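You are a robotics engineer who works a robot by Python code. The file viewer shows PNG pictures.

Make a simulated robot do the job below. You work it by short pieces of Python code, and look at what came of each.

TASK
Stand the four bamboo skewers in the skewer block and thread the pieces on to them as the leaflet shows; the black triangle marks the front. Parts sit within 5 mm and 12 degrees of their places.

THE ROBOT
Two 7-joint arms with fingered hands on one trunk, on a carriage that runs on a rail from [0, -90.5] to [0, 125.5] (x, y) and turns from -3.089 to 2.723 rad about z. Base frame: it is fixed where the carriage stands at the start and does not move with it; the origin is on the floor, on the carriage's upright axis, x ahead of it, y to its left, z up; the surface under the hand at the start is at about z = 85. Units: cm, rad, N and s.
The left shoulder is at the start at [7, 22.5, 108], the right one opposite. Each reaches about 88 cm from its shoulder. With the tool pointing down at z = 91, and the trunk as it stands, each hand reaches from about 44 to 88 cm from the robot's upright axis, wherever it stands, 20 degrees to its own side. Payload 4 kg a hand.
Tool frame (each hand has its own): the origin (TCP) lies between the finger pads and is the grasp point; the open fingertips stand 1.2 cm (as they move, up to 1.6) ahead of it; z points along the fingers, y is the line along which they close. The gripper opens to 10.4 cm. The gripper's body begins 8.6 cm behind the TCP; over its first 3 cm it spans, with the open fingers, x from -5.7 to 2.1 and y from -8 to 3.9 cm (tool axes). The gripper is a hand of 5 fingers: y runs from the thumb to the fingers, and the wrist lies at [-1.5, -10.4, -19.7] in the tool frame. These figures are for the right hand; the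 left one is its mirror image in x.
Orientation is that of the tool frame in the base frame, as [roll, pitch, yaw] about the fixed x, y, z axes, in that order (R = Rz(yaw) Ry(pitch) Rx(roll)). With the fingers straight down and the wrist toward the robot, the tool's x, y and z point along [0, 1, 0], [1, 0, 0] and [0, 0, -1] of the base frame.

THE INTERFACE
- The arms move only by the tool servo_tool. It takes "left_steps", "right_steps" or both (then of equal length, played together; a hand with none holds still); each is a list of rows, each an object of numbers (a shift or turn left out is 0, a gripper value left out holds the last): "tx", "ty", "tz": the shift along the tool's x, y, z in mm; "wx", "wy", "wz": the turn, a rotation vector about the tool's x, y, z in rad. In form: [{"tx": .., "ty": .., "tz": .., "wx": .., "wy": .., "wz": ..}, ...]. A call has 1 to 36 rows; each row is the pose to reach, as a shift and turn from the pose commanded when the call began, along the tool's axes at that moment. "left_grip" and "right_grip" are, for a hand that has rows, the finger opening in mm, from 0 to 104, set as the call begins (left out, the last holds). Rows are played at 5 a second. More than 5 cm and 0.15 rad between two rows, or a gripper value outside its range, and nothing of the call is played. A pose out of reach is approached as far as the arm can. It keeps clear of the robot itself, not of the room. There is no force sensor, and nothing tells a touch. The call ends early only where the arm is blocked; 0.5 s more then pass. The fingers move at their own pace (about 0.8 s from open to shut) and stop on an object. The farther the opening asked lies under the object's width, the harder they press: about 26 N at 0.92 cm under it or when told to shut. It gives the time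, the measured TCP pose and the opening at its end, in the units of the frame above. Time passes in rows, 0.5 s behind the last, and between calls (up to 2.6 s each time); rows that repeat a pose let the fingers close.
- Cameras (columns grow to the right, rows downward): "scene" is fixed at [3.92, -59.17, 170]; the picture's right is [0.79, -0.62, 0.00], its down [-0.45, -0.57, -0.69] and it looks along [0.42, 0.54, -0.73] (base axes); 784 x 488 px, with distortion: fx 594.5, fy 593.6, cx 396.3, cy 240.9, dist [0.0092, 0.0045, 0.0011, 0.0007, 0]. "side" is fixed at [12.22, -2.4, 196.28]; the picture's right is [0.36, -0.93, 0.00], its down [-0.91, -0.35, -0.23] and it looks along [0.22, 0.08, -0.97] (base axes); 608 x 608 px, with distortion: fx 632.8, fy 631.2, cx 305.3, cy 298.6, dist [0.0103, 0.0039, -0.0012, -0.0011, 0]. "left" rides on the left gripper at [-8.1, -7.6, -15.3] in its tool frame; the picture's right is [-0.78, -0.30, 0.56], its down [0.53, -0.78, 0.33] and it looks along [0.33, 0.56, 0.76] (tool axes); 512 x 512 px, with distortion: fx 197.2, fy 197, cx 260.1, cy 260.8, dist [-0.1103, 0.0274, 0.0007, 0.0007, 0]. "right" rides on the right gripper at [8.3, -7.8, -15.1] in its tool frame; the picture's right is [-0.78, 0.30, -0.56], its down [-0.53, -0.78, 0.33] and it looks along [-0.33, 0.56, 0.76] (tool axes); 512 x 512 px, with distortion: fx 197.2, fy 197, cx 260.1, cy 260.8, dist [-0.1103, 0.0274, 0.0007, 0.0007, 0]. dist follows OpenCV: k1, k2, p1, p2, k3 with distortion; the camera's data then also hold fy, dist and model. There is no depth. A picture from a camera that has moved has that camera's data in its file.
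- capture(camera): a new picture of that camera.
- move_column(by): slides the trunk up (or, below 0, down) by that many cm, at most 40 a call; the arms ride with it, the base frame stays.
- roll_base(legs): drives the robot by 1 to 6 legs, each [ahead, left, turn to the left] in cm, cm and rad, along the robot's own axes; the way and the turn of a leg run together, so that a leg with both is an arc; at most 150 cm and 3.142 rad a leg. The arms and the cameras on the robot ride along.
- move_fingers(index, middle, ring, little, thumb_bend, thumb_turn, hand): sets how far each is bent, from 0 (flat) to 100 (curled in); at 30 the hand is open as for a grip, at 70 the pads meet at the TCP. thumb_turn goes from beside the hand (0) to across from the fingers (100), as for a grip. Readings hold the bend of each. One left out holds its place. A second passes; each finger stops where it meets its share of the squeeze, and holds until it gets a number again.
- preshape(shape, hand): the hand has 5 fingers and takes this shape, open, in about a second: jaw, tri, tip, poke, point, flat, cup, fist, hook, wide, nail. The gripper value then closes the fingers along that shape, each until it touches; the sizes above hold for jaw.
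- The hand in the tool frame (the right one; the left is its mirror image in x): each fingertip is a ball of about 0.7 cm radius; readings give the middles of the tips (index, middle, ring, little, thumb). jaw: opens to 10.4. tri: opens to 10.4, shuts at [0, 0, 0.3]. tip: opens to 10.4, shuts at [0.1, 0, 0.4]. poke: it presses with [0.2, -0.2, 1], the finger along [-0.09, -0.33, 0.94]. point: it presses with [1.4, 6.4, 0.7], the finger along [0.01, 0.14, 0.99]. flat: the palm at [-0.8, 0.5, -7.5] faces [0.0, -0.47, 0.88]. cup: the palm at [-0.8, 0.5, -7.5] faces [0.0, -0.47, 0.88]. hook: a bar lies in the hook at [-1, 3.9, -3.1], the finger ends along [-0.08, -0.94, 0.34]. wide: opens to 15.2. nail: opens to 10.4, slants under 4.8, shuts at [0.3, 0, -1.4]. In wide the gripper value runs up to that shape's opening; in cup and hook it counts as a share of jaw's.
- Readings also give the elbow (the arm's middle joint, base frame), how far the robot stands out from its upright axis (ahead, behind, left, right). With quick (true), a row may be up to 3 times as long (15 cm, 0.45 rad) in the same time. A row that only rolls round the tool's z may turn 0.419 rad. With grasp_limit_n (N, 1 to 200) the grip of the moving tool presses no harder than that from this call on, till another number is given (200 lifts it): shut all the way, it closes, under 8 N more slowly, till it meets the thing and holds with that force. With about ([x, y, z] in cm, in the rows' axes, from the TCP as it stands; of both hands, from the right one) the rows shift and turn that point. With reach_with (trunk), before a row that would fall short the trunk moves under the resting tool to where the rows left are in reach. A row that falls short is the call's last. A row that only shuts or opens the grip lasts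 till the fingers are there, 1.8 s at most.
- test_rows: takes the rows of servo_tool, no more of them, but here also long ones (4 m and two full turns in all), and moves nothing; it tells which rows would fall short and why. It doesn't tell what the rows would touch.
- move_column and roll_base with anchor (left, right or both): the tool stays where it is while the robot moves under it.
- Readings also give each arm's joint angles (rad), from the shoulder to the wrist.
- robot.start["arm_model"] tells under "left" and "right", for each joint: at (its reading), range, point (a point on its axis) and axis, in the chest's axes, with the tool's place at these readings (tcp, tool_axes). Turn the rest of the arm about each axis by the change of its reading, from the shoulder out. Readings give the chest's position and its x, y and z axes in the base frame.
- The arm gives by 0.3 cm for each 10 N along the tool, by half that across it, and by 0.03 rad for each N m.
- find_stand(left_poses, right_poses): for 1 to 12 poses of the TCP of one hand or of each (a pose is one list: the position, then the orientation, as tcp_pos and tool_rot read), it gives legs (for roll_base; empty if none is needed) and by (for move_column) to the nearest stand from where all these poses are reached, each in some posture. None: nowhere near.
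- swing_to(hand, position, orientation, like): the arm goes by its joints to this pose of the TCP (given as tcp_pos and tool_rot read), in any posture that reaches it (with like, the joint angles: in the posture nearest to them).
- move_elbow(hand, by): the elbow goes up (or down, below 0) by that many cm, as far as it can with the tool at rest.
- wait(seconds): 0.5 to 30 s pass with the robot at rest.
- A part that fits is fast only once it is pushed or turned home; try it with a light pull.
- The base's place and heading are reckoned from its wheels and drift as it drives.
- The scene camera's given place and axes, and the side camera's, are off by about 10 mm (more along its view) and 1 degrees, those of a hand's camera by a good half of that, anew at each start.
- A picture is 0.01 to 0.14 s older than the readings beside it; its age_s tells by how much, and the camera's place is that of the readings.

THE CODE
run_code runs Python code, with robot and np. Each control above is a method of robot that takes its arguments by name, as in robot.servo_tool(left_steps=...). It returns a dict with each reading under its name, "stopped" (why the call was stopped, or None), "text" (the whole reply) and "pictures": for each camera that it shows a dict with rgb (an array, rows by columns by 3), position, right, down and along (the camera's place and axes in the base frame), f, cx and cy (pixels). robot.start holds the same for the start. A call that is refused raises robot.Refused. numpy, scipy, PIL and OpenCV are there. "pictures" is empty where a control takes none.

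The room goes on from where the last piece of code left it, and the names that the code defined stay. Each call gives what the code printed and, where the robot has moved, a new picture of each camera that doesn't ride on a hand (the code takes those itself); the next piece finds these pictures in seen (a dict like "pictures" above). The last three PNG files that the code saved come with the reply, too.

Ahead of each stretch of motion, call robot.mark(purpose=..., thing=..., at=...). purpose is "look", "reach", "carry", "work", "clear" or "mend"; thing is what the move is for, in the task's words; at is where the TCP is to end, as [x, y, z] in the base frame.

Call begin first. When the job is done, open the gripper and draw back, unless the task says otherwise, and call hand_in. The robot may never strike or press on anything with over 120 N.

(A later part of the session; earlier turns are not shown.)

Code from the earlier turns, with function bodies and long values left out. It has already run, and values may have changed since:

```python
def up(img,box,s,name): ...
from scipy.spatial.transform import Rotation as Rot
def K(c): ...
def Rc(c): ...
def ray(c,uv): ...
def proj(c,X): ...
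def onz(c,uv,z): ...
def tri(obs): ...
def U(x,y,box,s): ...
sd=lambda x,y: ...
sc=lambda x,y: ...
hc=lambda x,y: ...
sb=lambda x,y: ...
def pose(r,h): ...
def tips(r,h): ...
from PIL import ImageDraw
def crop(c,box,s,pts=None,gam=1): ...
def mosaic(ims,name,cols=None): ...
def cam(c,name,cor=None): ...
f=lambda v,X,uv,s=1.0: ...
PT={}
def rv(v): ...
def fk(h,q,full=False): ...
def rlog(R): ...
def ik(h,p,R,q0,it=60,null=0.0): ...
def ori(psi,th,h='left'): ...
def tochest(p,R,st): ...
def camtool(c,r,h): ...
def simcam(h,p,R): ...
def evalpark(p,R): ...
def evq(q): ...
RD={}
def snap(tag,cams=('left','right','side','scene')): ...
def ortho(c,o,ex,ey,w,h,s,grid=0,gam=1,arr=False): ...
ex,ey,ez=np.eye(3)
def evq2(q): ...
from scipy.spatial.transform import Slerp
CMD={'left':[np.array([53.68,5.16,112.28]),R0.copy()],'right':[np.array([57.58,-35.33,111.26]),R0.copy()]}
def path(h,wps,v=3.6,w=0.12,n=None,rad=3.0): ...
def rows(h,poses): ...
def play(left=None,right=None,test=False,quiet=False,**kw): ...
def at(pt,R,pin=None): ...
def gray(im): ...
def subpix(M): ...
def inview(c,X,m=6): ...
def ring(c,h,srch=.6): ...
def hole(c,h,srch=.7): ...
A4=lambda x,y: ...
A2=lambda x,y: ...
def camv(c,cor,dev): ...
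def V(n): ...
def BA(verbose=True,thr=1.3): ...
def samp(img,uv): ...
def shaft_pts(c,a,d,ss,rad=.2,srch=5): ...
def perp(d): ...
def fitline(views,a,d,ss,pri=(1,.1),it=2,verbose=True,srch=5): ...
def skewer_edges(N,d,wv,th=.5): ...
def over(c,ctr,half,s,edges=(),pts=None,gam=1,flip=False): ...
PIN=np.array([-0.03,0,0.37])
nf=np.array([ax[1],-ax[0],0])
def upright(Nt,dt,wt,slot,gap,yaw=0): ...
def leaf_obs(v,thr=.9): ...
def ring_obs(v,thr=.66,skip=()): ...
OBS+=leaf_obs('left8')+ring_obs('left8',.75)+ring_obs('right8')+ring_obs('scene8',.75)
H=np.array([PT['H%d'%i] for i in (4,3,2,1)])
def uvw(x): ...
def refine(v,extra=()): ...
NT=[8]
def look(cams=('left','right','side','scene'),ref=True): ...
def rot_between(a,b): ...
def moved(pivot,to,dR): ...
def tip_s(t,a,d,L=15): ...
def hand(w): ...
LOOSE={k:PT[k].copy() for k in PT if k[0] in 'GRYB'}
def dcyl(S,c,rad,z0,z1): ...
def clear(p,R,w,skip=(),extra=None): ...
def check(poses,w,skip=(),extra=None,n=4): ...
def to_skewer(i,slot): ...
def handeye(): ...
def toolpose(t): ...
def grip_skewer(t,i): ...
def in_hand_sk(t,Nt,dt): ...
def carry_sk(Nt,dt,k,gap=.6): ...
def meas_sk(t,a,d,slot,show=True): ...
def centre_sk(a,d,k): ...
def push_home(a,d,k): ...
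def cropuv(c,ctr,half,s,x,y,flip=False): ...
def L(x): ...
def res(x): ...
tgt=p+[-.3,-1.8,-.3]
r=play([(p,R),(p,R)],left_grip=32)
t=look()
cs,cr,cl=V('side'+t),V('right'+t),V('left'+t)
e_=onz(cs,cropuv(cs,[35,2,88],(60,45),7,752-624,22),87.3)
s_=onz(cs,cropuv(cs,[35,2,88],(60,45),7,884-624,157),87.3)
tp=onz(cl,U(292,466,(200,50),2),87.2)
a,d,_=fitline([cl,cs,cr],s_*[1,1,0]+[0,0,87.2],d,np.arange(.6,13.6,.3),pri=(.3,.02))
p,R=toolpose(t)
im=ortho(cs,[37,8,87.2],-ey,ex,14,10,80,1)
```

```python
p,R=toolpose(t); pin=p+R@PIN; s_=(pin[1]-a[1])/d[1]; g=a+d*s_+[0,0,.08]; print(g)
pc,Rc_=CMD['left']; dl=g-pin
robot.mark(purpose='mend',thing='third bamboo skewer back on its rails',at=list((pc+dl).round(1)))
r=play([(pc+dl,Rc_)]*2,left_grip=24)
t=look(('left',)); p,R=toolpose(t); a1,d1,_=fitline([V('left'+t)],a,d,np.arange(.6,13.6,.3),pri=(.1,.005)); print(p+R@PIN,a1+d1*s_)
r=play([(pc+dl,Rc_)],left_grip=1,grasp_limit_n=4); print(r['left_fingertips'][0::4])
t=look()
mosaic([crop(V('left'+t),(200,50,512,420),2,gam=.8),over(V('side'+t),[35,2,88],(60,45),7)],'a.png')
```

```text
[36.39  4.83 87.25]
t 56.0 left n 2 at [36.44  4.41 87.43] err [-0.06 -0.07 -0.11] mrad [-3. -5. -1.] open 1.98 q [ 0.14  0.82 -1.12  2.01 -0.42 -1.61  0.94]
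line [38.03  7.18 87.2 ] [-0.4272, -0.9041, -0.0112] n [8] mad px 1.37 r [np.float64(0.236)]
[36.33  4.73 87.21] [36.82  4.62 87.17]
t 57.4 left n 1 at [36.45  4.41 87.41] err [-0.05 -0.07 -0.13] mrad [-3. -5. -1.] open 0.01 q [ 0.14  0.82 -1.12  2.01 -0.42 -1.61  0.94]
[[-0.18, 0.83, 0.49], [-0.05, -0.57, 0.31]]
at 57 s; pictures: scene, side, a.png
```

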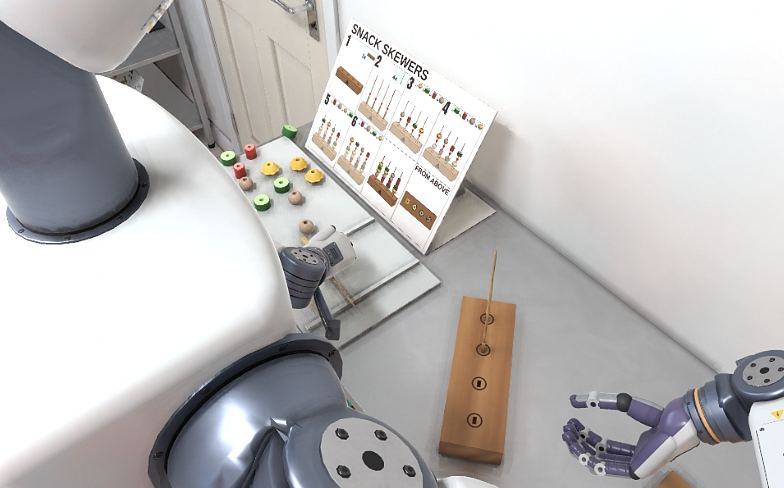

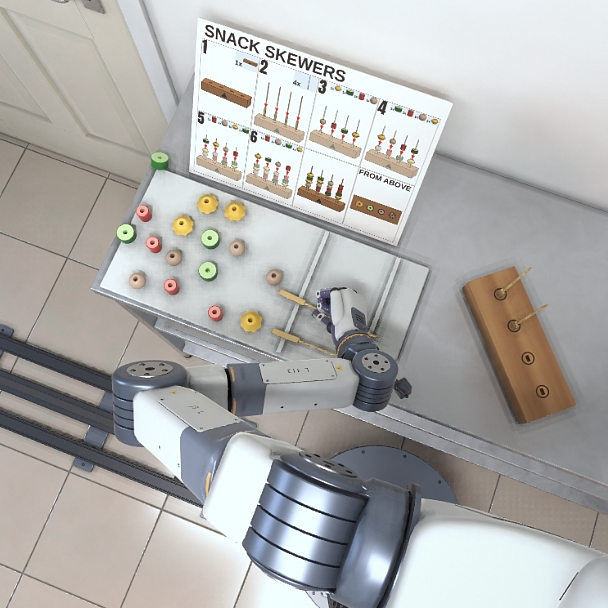

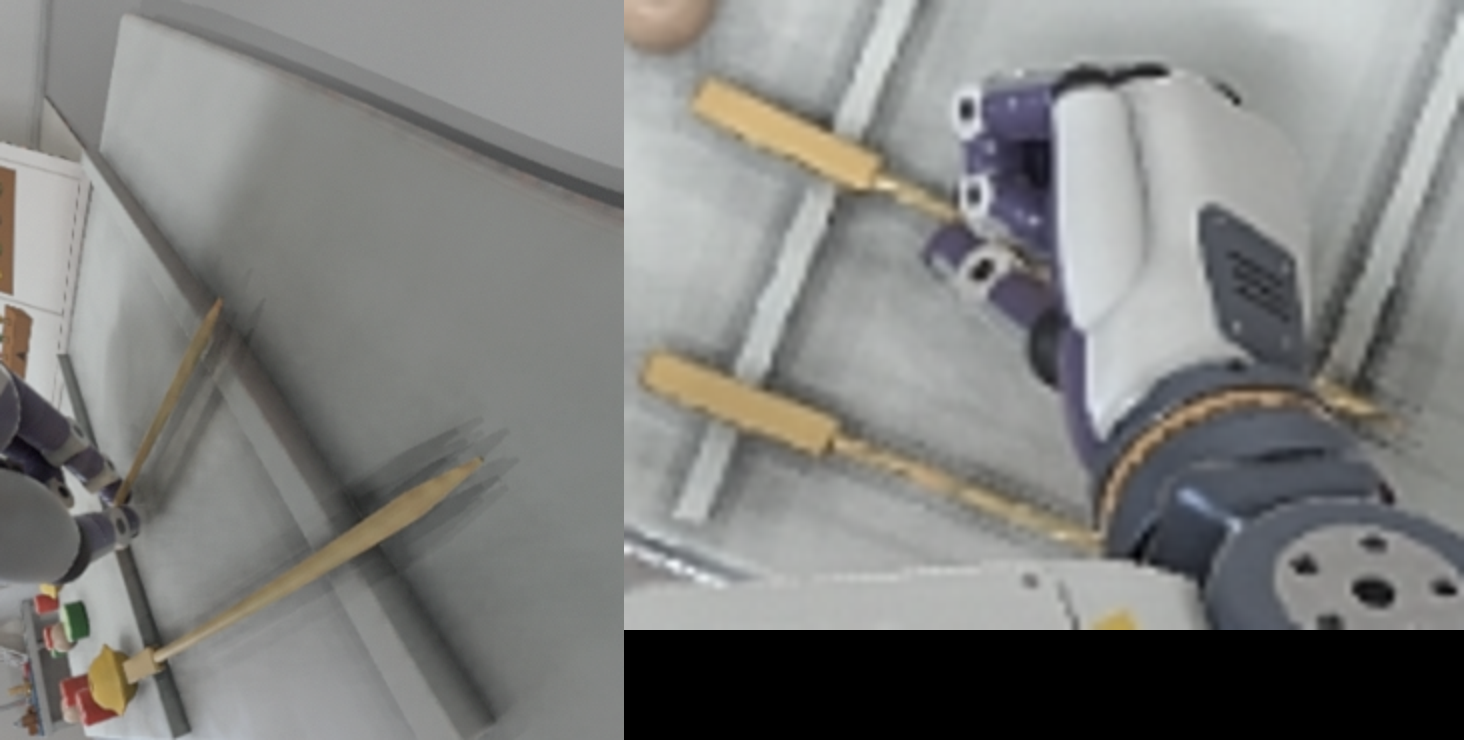

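```python
pc,Rc_=CMD['left']
r=play(path('left',[(pc+[-.1,-1.8,.04],Rc_)],v=.6)); print(r['left_fingertips'][0::4])
t=look(); cs,cl=V('side'+t),V('left'+t)
mosaic([crop(cl,(200,50,512,420),2,gam=.8),ortho(cs,[36.5,6,87.3],-ey,ex,12,8,70,1)],'a.png')
```

```text
t 58.8 left n 5 at [36.42  2.72 87.71] err [0.02 0.04 0.13] mrad [-3. -5. -1.] open 0.01 q [ 0.14  0.78 -1.13  2.01 -0.44 -1.65  0.92]
[[-0.22, 0.42, 0.36], [-0.02, -0.39, 0.19]]
at 59 s; pictures: scene, side, a.png
```

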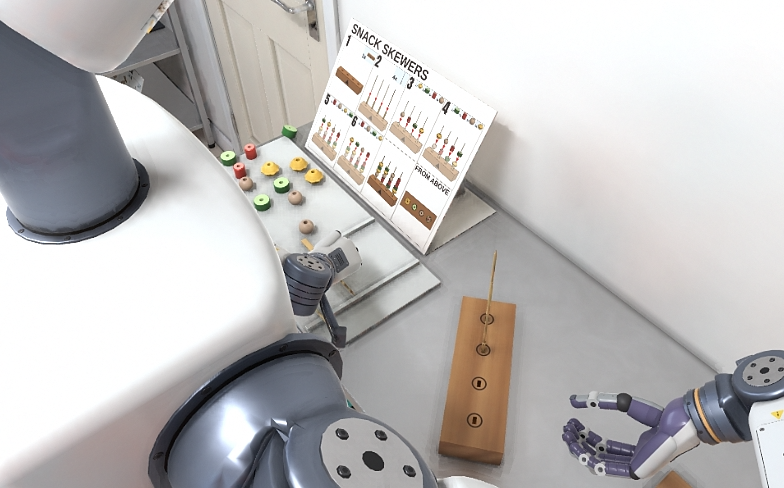

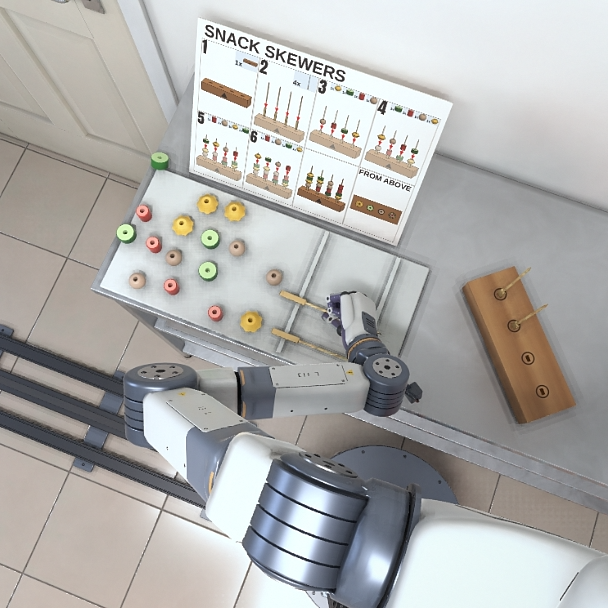

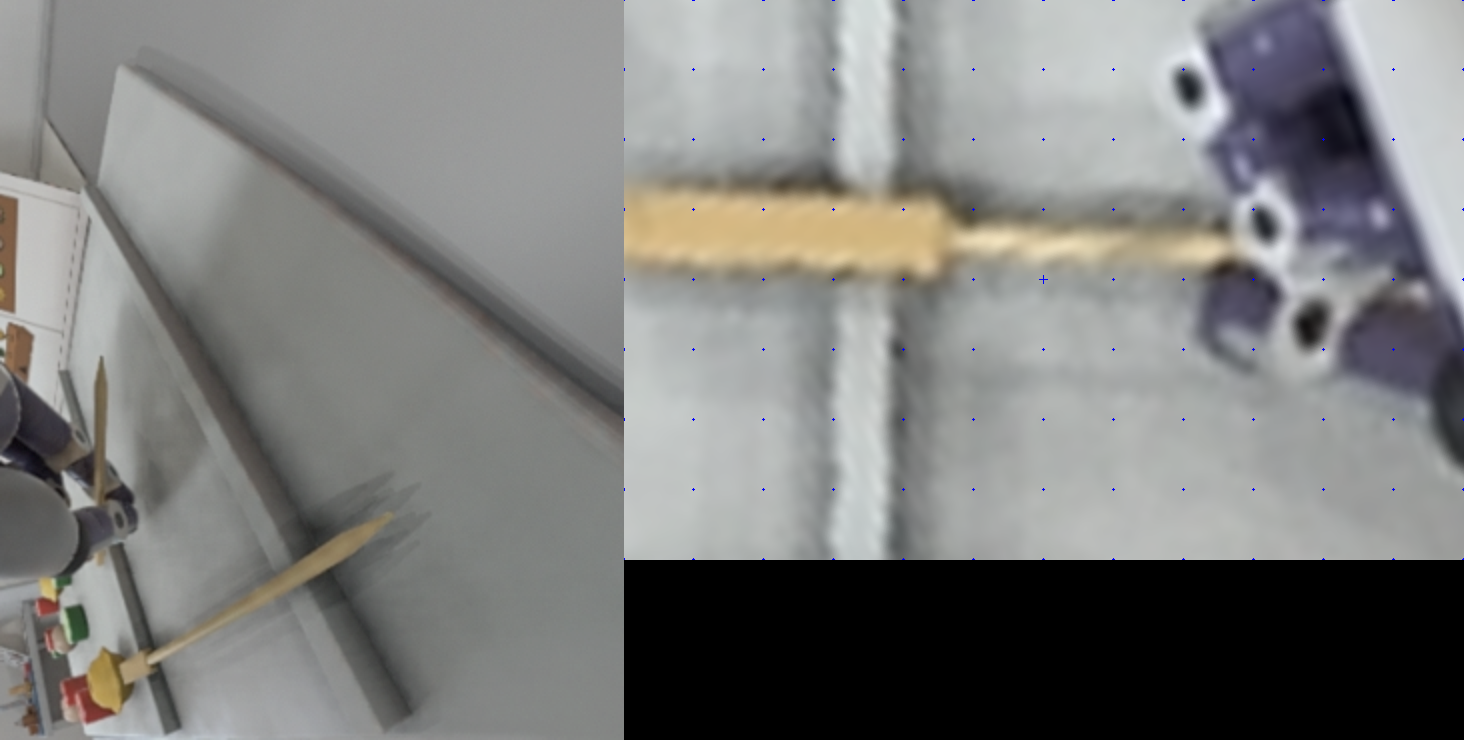

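```python
pc,Rc_=CMD['left']
Rg=rv(np.array([0,1.,0])*np.radians(-4))@ori(-92.5,-42)   # thumb side a little lower
print('tip heights',(Rg@np.array([-.09,1.2,.42]))[2],(Rg@np.array([-.02,-1.2,.25]))[2])
g=np.array([37.2,10.1,87.25])
robot.mark(purpose='mend',thing='third bamboo skewer, new grip',at=list(at(g,Rg).round(1)))
pl=[(pc,Rc_)]*2+path('left',[(at([37,5.5,88.9],Rg),Rg),(at(g+ez*1.5,Rg),Rg)],v=1.8)
print(check(pl,2.8))
r=play(pl,left_grip=27); print(r['left_fingertips'][0::4])
t=look(); cs,cl=V('side'+t),V('left'+t)
a,d,_=fitline([V(c+t) for c in['left','right','scene','side']],[37.1,7.4,87.2],[-.05,-1,-.005],np.arange(.6,13.6,.3),pri=(.3,.03),srch=10,it=3)
p,R=toolpose(t); print('pinch',p+R@PIN)
mosaic([over(cl,a,70,5,skewer_edges(a,d,np.cross(ez,d),.4),gam=.8),ortho(cs,[37,9,87.3],-ey,ex,12,8,70,1)],'a.png')
```

```text
tip heights -0.2871558690491134 -0.28184797764027747
[('table', (0.66, 0)), ('B4', (2.16, 7)), ('Y4', (4.05, 7)), ('R4', (10.7, 7))]
t 61.5 left n 8 at [37.04  9.85 89.25] err [-0.13 -0.02  0.21] mrad [ 3. -1.  2.] open 2.66 q [ 0.11  1.   -1.09  2.05 -0.44 -1.49  1.03]
[[-0.05, 1.96, 0.44], [0.03, -2.09, 0.3]]
line [36.99  7.41 87.18] [-0.1018, -0.9948, -0.0098] n [43, 28, 42, 23] mad px 0.08 r [np.float64(0.192), np.float64(0.369), np.float64(0.307), np.float64(0.329)]
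pinch [36.96 10.14 88.9 ]
at 62 s; pictures: scene, side, a.png
```

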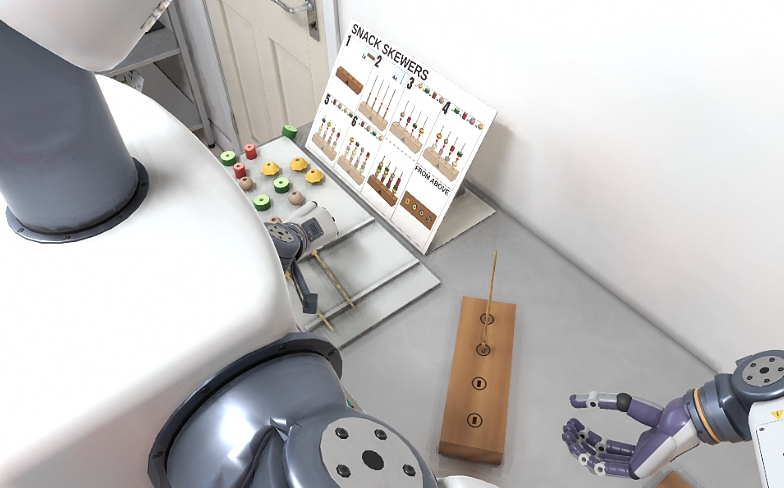

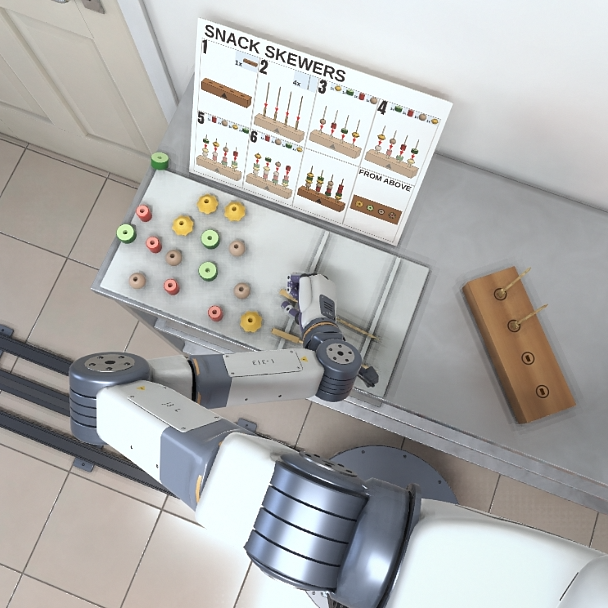

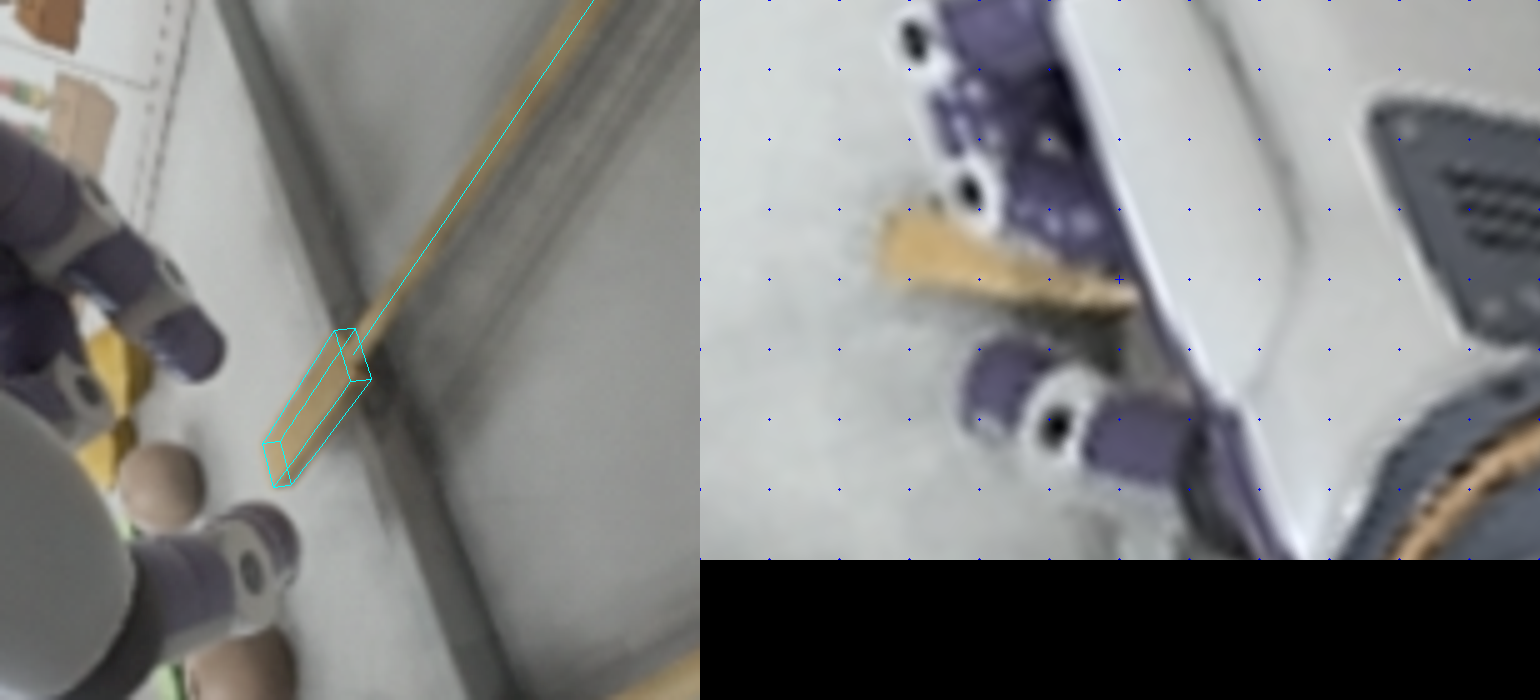

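```python
cs=V('side'+t); print(onz(cs,(243,290),88.5))
LOOSE['B4']=onz(cs,(243,289),88.5)
for k in sorted(LOOSE):
    o=hole(cs,LOOSE[k]); print(k,LOOSE[k],None if o is None else ((o[2]-LOOSE[k]).round(2),round(o[1],2)))
print([(o[1],(proj(V('right'+t),PT[o[1]])[0]-o[2]).round(2).tolist()) for o in ring_obs('right'+t)])
mosaic([crop(cs,(110,140,330,350),4),crop(V('left'+t),(220,290,330,430),6,gam=.8)],'a.png')
```

```text
[35.01 18.39 88.5 ]
B1 [30.02 37.19 88.51] (array([ 0.01, -0.01,  0.  ]), 0.96)
B2 [36.37 32.78 88.52] (array([0.  , 0.02, 0.  ]), 0.95)
B3 [42.16 22.72 88.53] (array([-0.02,  0.02,  0.  ]), 0.96)
B4 [35.18 18.46 88.5 ] (array([-0.13,  0.41,  0.  ]), 0.94)
G1 [53.69 43.09 87.42] (array([0.02, 0.11, 0.  ]), 0.91)
G2 [37.59 42.85 87.87] (array([ 0.  , -0.03,  0.  ]), 0.94)
G3 [42.12 28.03 87.81] (array([0.02, 0.01, 0.  ]), 0.96)
G4 [36.28 26.   87.81] (array([0.04, 0.05, 0.  ]), 0.96)
R1 [42.27 41.32 88.85] (array([-0.03, -0.  ,  0.  ]), 0.95)
R2 [37.31 37.07 88.83] (array([-0.01,  0.01,  0.  ]), 0.95)
R3 [31.13 30.85 88.82] (array([0.03, 0.03, 0.  ]), 0.96)
R4 [29.46 21.6  88.78] (array([-0.01, -0.  ,  0.  ]), 0.95)
Y1 [48.25 31.14 88.64] (array([ 0.  , -0.01,  0.  ]), 0.93)
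Y2 [48.66 25.82 88.63] (array([ 0.04, -0.02,  0.  ]), 0.95)
Y3 [42.7  33.73 88.6 ] (array([-0.01, -0.01,  0.  ]), 0.95)
Y4 [30.35 15.2  88.56] (array([0.01, 0.04, 0.  ]), 0.95)
[('H3', [-0.03, 0.01]), ('H4', [0.02, -0.01])]
at 62 s; pictures: a.png
```

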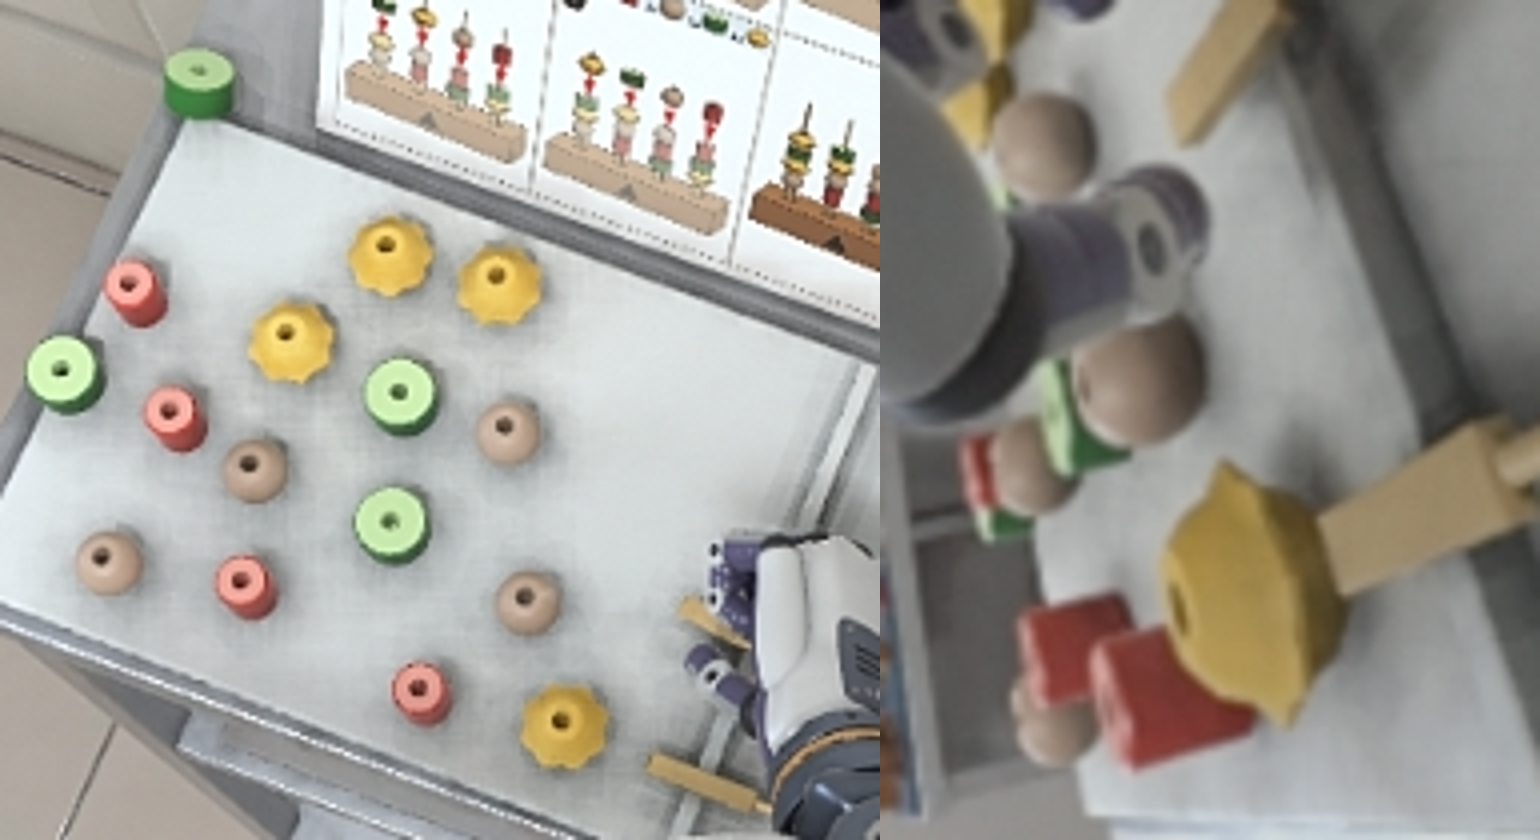

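```python
LOOSE['B4']=hole(cs,LOOSE['B4'])[2]; PT['B4']=LOOSE['B4'].copy(); OBS=[o for o in OBS if not(isinstance(o[1],str) and o[1]=='B4')]
eup=np.array([.66,0,-.75])
def rel(tt,a0,d0,cams=('left','right','scene','side'),**kw):
    p,R=toolpose(tt); a_,d_,_=fitline([V(c+tt) for c in cams],a0,d0,np.arange(.8,13.6,.3),verbose=False,**kw)
    N=R.T@(a_-p); D=R.T@d_; X=N+D*((PIN-N)@D); T=np.array(RD[tt]['left_fingertips'])[[0,4]]
    print(tt,'axis at pinch: y %.2f, up %.2f; tips mid y %.2f, up (index, thumb)'%(X[1],(X-PIN)@eup,T[:,1].mean()),(T-PIN)@eup); return a_,d_,X
for tt in('9','14','15'): rel(tt,H[3]+ez*5,ez)
for tt in map(str,range(16,26)):
    if RD[tt]['left_tcp_pos'][1]<-27 and RD[tt]['left_tcp_pos'][2]>93: rel(tt,H[2]+ez*5,ez)
p,R=toolpose(t); g=a-d*2.7+[0,0,.05]; dl=g-(p+R@(PIN+[0,.12,0])); print(dl)
pc,Rc_=CMD['left']; dR=rv([0,0,np.radians(-3)]); m=moved(pc+Rc_@PIN,pc+Rc_@PIN+dl,dR)
r=play([((pc+m[0])/2,m[1]),m]); t=look()
a,d,X=rel(t,a,d,pri=(.1,.005))
```

```text
9 axis at pinch: y 0.12, up -0.00; tips mid y -0.08, up (index, thumb) [-0.11  0.  ]
14 axis at pinch: y 0.17, up 0.04; tips mid y -0.05, up (index, thumb) [-0.11  0.1 ]
15 axis at pinch: y 0.15, up 0.07; tips mid y -0.05, up (index, thumb) [-0.11  0.1 ]
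21 axis at pinch: y 0.18, up 0.13; tips mid y -0.01, up (index, thumb) [-0.08  0.14]
22 axis at pinch: y 0.18, up 0.13; tips mid y -0.01, up (index, thumb) [-0.08  0.14]
23 axis at pinch: y 0.21, up 0.12; tips mid y -0.01, up (index, thumb) [-0.08  0.14]
[ 0.19 -0.05 -1.66]
t 62.4 left n 2 at [37.11  9.85 87.56] err [-0.24  0.02  0.17] mrad [ 5. -1.  5.] open 2.66 q [ 0.1   0.99 -1.11  2.   -0.48 -1.42  1.04]
33 axis at pinch: y 0.10, up -0.02; tips mid y -0.06, up (index, thumb) [-0.07  0.09]
at 62 s; pictures: scene, side
```

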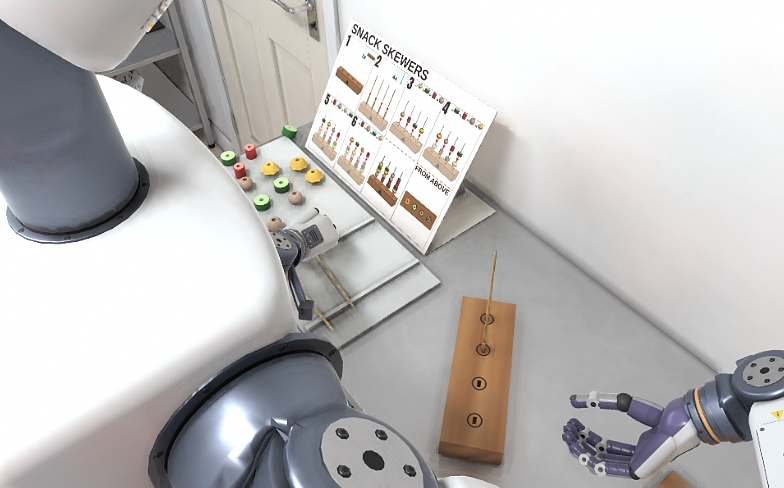

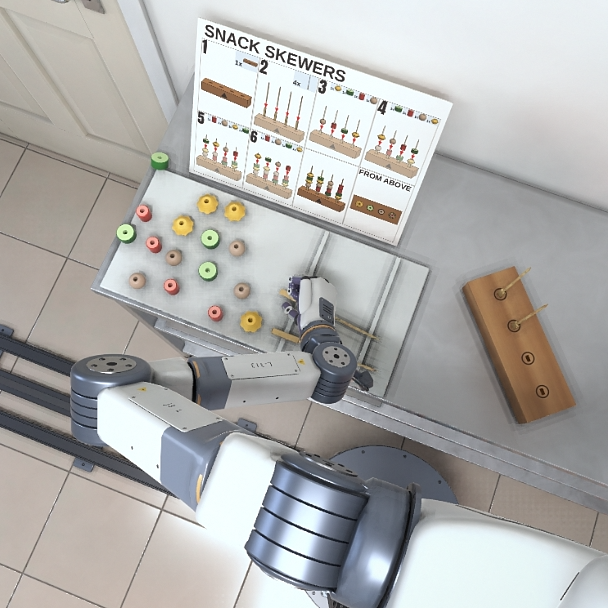

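```python
r=play([tuple(CMD['left'])],left_grip=0,grasp_limit_n=7.5); print(r['left_fingertips'][0::4])
t=look(); a,d,X=rel(t,a,d); print(a,d)
mosaic([over(V('left'+t),a-2*d,30,9,gam=.7),over(V('right'+t),a-2*d,20,13,flip=True),over(V('side'+t),a-3*d,20,13)],'a.png')
```

```text
t 63.8 left n 1 at [37.09  9.87 87.55] err [-0.26  0.04  0.16] mrad [ 5. -1.  5.] open 0.78 q [ 0.1   0.99 -1.11  2.   -0.48 -1.42  1.04]
[[-0.12, 0.92, 0.38], [-0.02, -1.15, 0.26]]
34 axis at pinch: y 0.13, up 0.03; tips mid y -0.11, up (index, thumb) [-0.07  0.09]
[36.97  7.41 87.23] [-0.13 -0.99 -0.01]
at 64 s; pictures: scene, side, a.png
```

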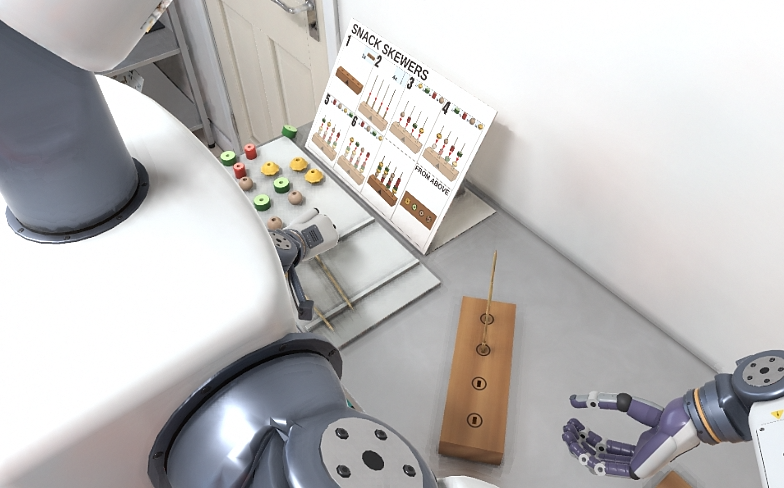

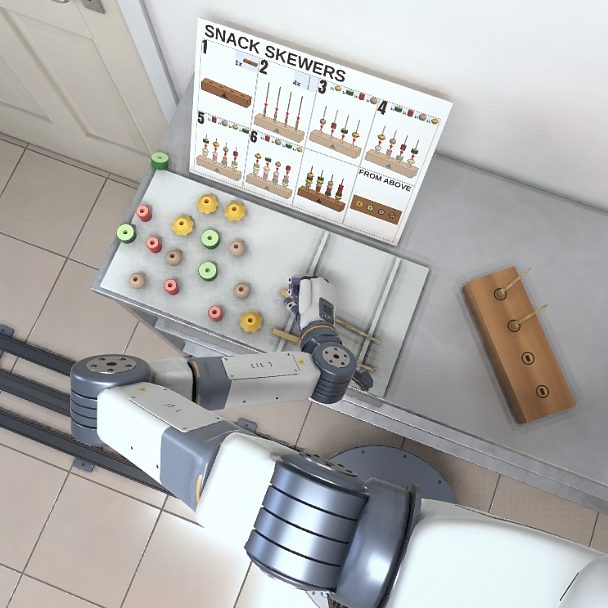

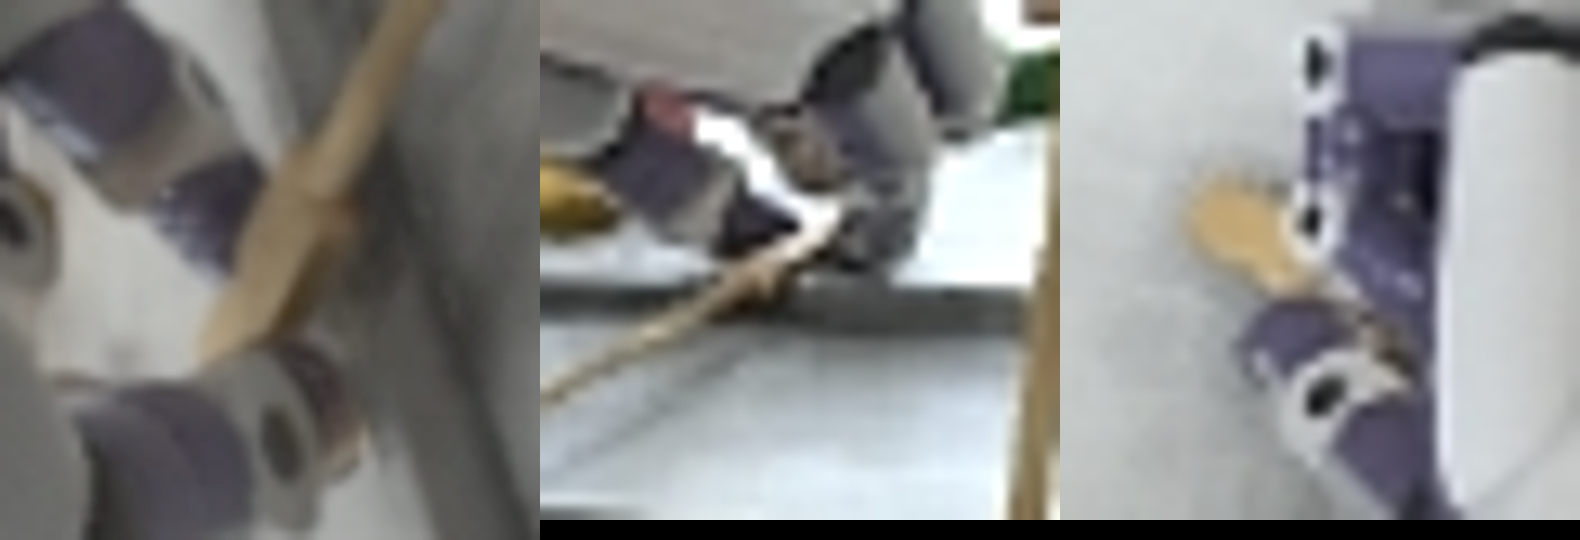

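```python
def carry_sk(Nt,dt,wt,k,gap=.6):
    pt,Rt=upright(Nt,dt,wt,H[k],gap); p0,R0_=CMD['left']
    sl=Slerp([0,1],Rot.from_matrix([R0_,Rt]))
    pl=path('left',[(p0+[0,-.3,4.5],R0_,2.),(pt-nf*5+ez*3,sl(.92).as_matrix()),(pt,Rt,1.7)])
    ext=np.array([[*(Nt+dt*s),.3] for s in np.arange(-5,15.1,1)])
    c1=check(pl[3:-2],1,extra=ext); tx=play(pl,test=True)
    print(len(pl),check(pl,1,extra=ext),c1,tx[:24]); assert c1[0][1][0]>.8 and tx.startswith('every'); return pl
p,R=toolpose(t); Nt=R.T@(a-p); dt=R.T@d; wt=R.T@np.cross(ez,d); print(Nt,dt,wt)
pl=carry_sk(Nt,dt,wt,1)
robot.mark(purpose='carry',thing='third bamboo skewer',at=list(pl[-1][0].round(1)))
r=play(pl); print(r['left_fingertips'][0::4])
t=look(); p,R=toolpose(t); a,d=meas_sk(t,p+R@Nt,R@dt,H[1]); print(R.T@(a-p),R.T@d)
```

```text
[-2.05  0.04 -1.47] [-0.75 -0.03 -0.67] [-0.07  1.    0.03]
21 [('block', (0.3, 20)), ('table', (1.08, 0)), ('S2', (2.79, 20)), ('Y4', (4.83, 0))] [('block', (1.35, 15)), ('S2', (3.45, 15)), ('table', (5.13, 0)), ('Y4', (7.64, 0))] every row is in reach
le
t 68.4 left n 21 at [ 40.57 -31.72  92.99] err [-0.09  0.15  0.12] mrad [ 4. -1.  2.] open 0.62 q [-0.04  0.19 -1.04  1.88 -0.82 -1.2   2.25]
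[[-0.12, 0.92, 0.38], [0.03, -1.09, 0.26]]
line [ 40.92 -31.91  95.44] [0.0131, 0.0138, 0.9998] n [32, 31, 4, 28] mad px 0.07 r [np.float64(0.177), np.float64(0.187), np.float64(0.178), np.float64(0.238)]
end-slot (front,along,up) [-0.05 -0.05  0.58] lean deg [-0.12  1.08] tip [-0.08   nan]
[-1.99  0.1  -1.42] [-0.74 -0.01 -0.67]
at 68 s; pictures: scene, side, a.png
```

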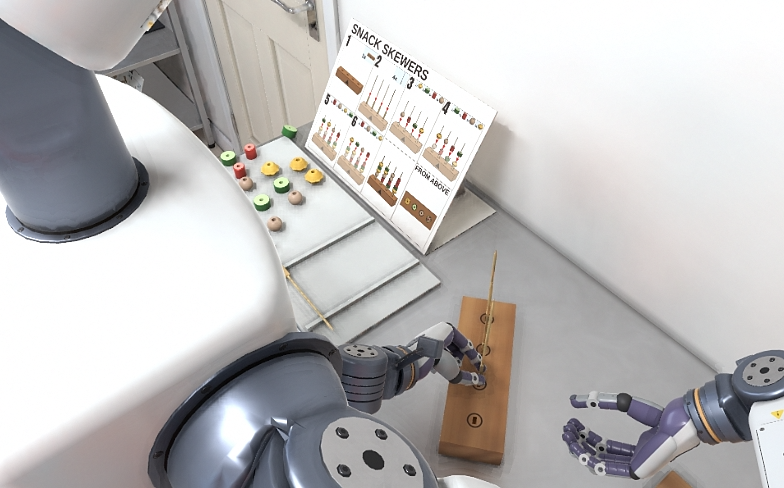

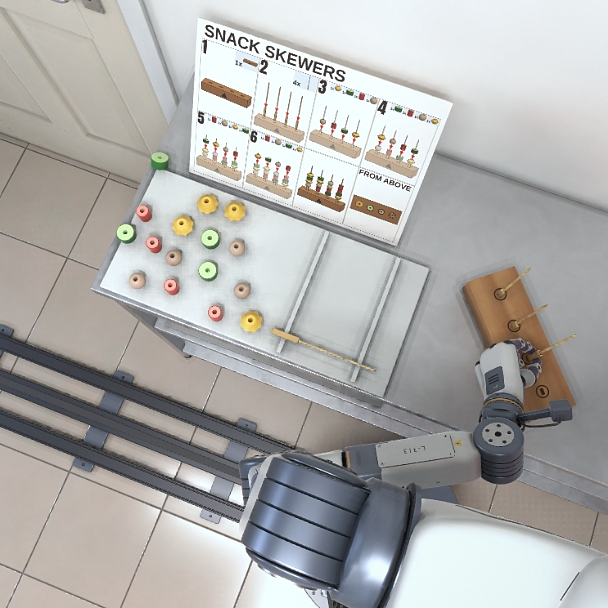

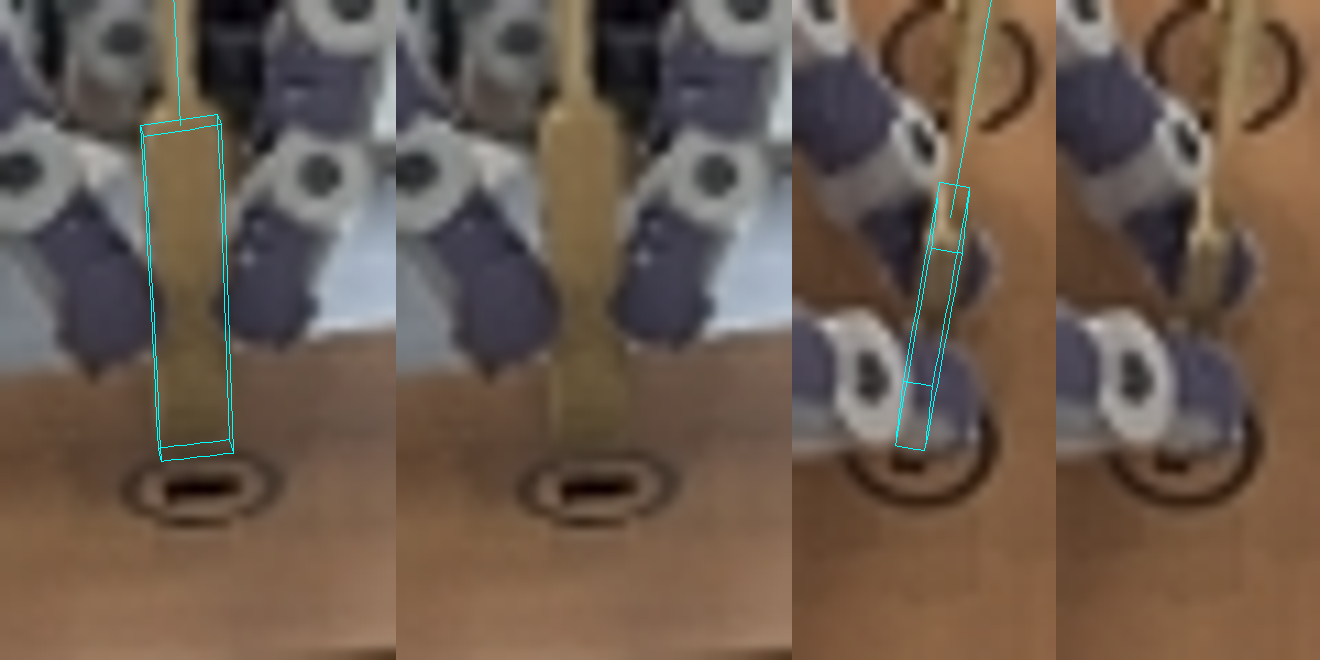

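```python
a=a+d*.15
a,d,ok=centre_sk(a,d,1); print(ok)
p,R=toolpose(str(NT[0])); print('pinch over block',(p+R@PIN-H[1])[2],clear(p,R,1)['block'])
```

```text
t 69.1 left n 2 at [ 40.67 -31.85  92.42] err [-0.03  0.06  0.13] mrad [ 3. -1.  1.] open 0.62 q [-0.04  0.18 -1.04  1.85 -0.84 -1.2   2.26]
line [ 40.86 -32.05  94.93] [0.0002, -0.0008, 1.0] n [32, 33, 1, 27] mad px 0.05 r [np.float64(0.177), np.float64(0.192), np.float64(0.11), np.float64(0.241)]
end-slot (front,along,up) [-0.   -0.1   0.07] lean deg [ 0.04 -0.02] tip [-0.08   nan]
t 70.2 left n 4 at [ 40.89 -31.82  92.  ] err [0.11 0.03 0.23] mrad [2. 0. 0.] open 0.62 q [-0.04  0.18 -1.04  1.84 -0.85 -1.18  2.27]
[[-0.12, 0.92, 0.38], [0.03, -1.09, 0.26]]
line [ 41.04 -32.08  94.33] [0.0169, -0.0181, 0.9997] n [32, 32, 2, 28] mad px 0.03 r [np.float64(0.176), np.float64(0.189), np.float64(0.135), np.float64(0.244)]
end-slot (front,along,up) [ 0.02  0.02 -0.53] lean deg [1.42 0.08] tip [-0.08   nan]
True
pinch over block 1.8560883476543637 0.9442816945476213
at 70 s; pictures: scene, side, a.png
```

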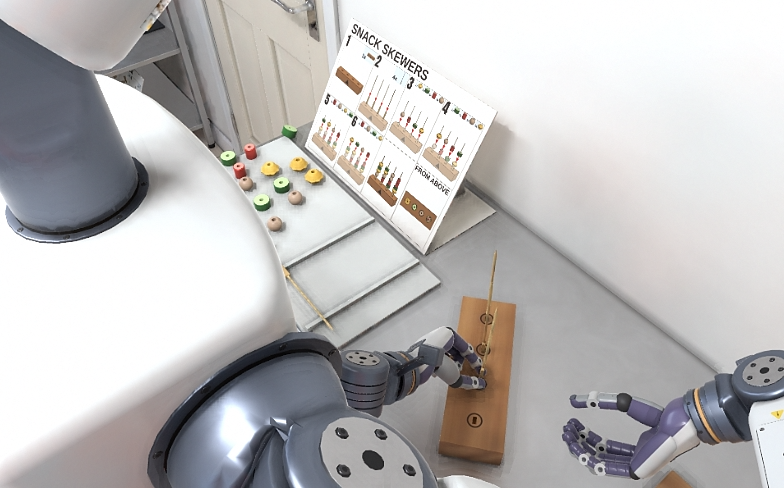

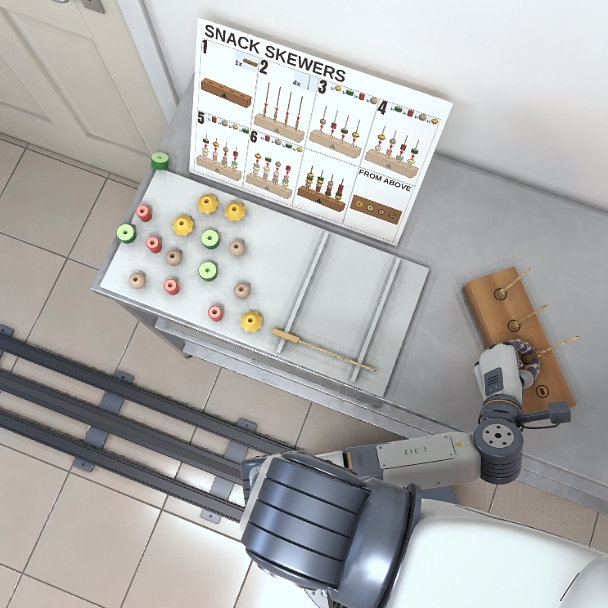

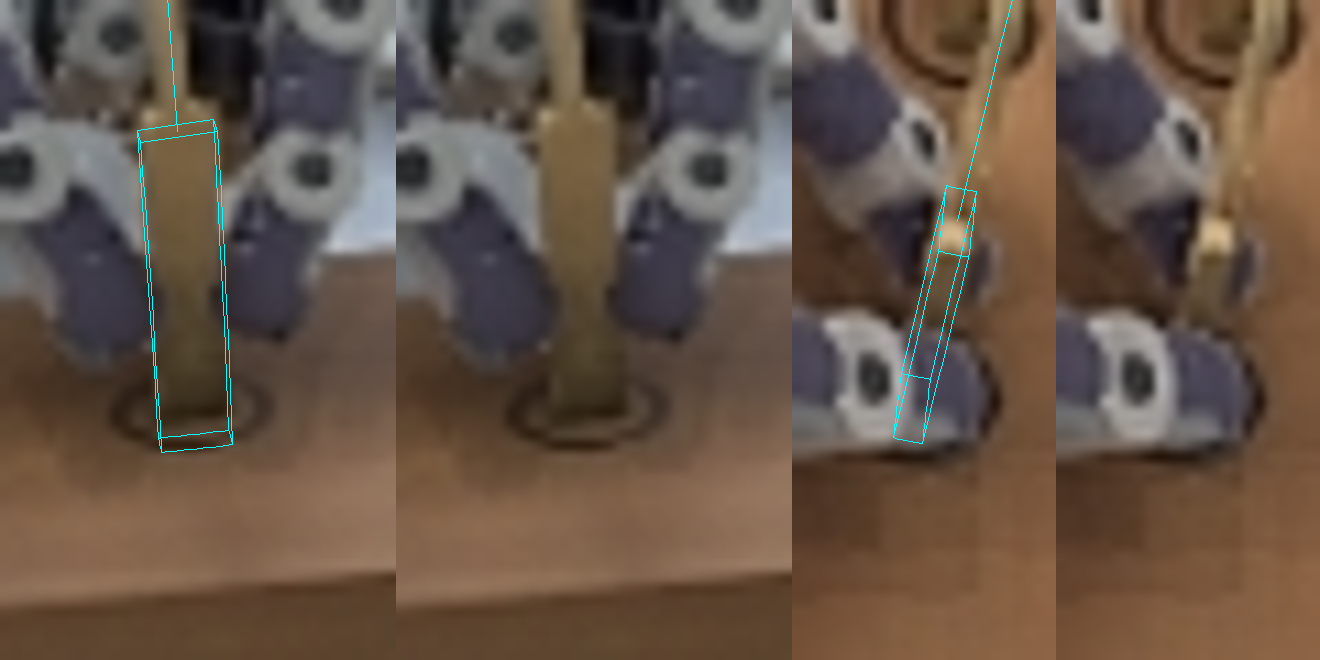

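```python
pc,Rc_=CMD['left']
r=play([(pc-nf*.03-ez*.45,Rc_),(pc-nf*.06-ez*.88,Rc_)])
t=look(); a,d=meas_sk(t,a-ez*.88,d,H[1],False)
assert (a-5*d-H[1])[2]<-1.2
r=play([tuple(CMD['left'])]*2,left_grip=16); print(r['left_fingertips'][0::4])
t=look(); a,d=meas_sk(t,H[1]+ez*2,ez,H[1],False)
mosaic([over(V('right'+t),H[2]+ez*8,(100,90),5,flip=True)],'a.png')
```

```text
t 71.0 left n 2 at [ 40.64 -31.76  90.98] err [-0.1   0.04  0.09] mrad [2. 0. 0.] open 0.62 q [-0.05  0.18 -1.04  1.81 -0.86 -1.16  2.29]
line [ 40.91 -31.97  93.37] [0.003, 0.0002, 1.0] n [29, 33, 5, 22] mad px 0.04 r [np.float64(0.177), np.float64(0.191), np.float64(0.139), np.float64(0.24)]
end-slot (front,along,up) [-0.03 -0.02 -1.41] lean deg [0.1  0.14] tip [-0. nan]
t 72.6 left n 2 at [ 40.65 -31.78  90.96] err [-0.09  0.02  0.07] mrad [2. 0. 0.] open 1.64 q [-0.05  0.18 -1.04  1.81 -0.86 -1.16  2.29]
[[-0.09, 1.52, 0.33], [0.04, -1.6, 0.36]]
line [ 40.96 -32.05  91.78] [0.0121, -0.0147, 0.9998] n [25, 32, 2, 18] mad px 0.04 r [np.float64(0.176), np.float64(0.191), np.float64(0.217), np.float64(0.238)]
end-slot (front,along,up) [-0.03 -0.02 -3.06] lean deg [ 1.09 -0.01] tip [-0.1  -0.02]
at 73 s; pictures: scene, side, a.png
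```

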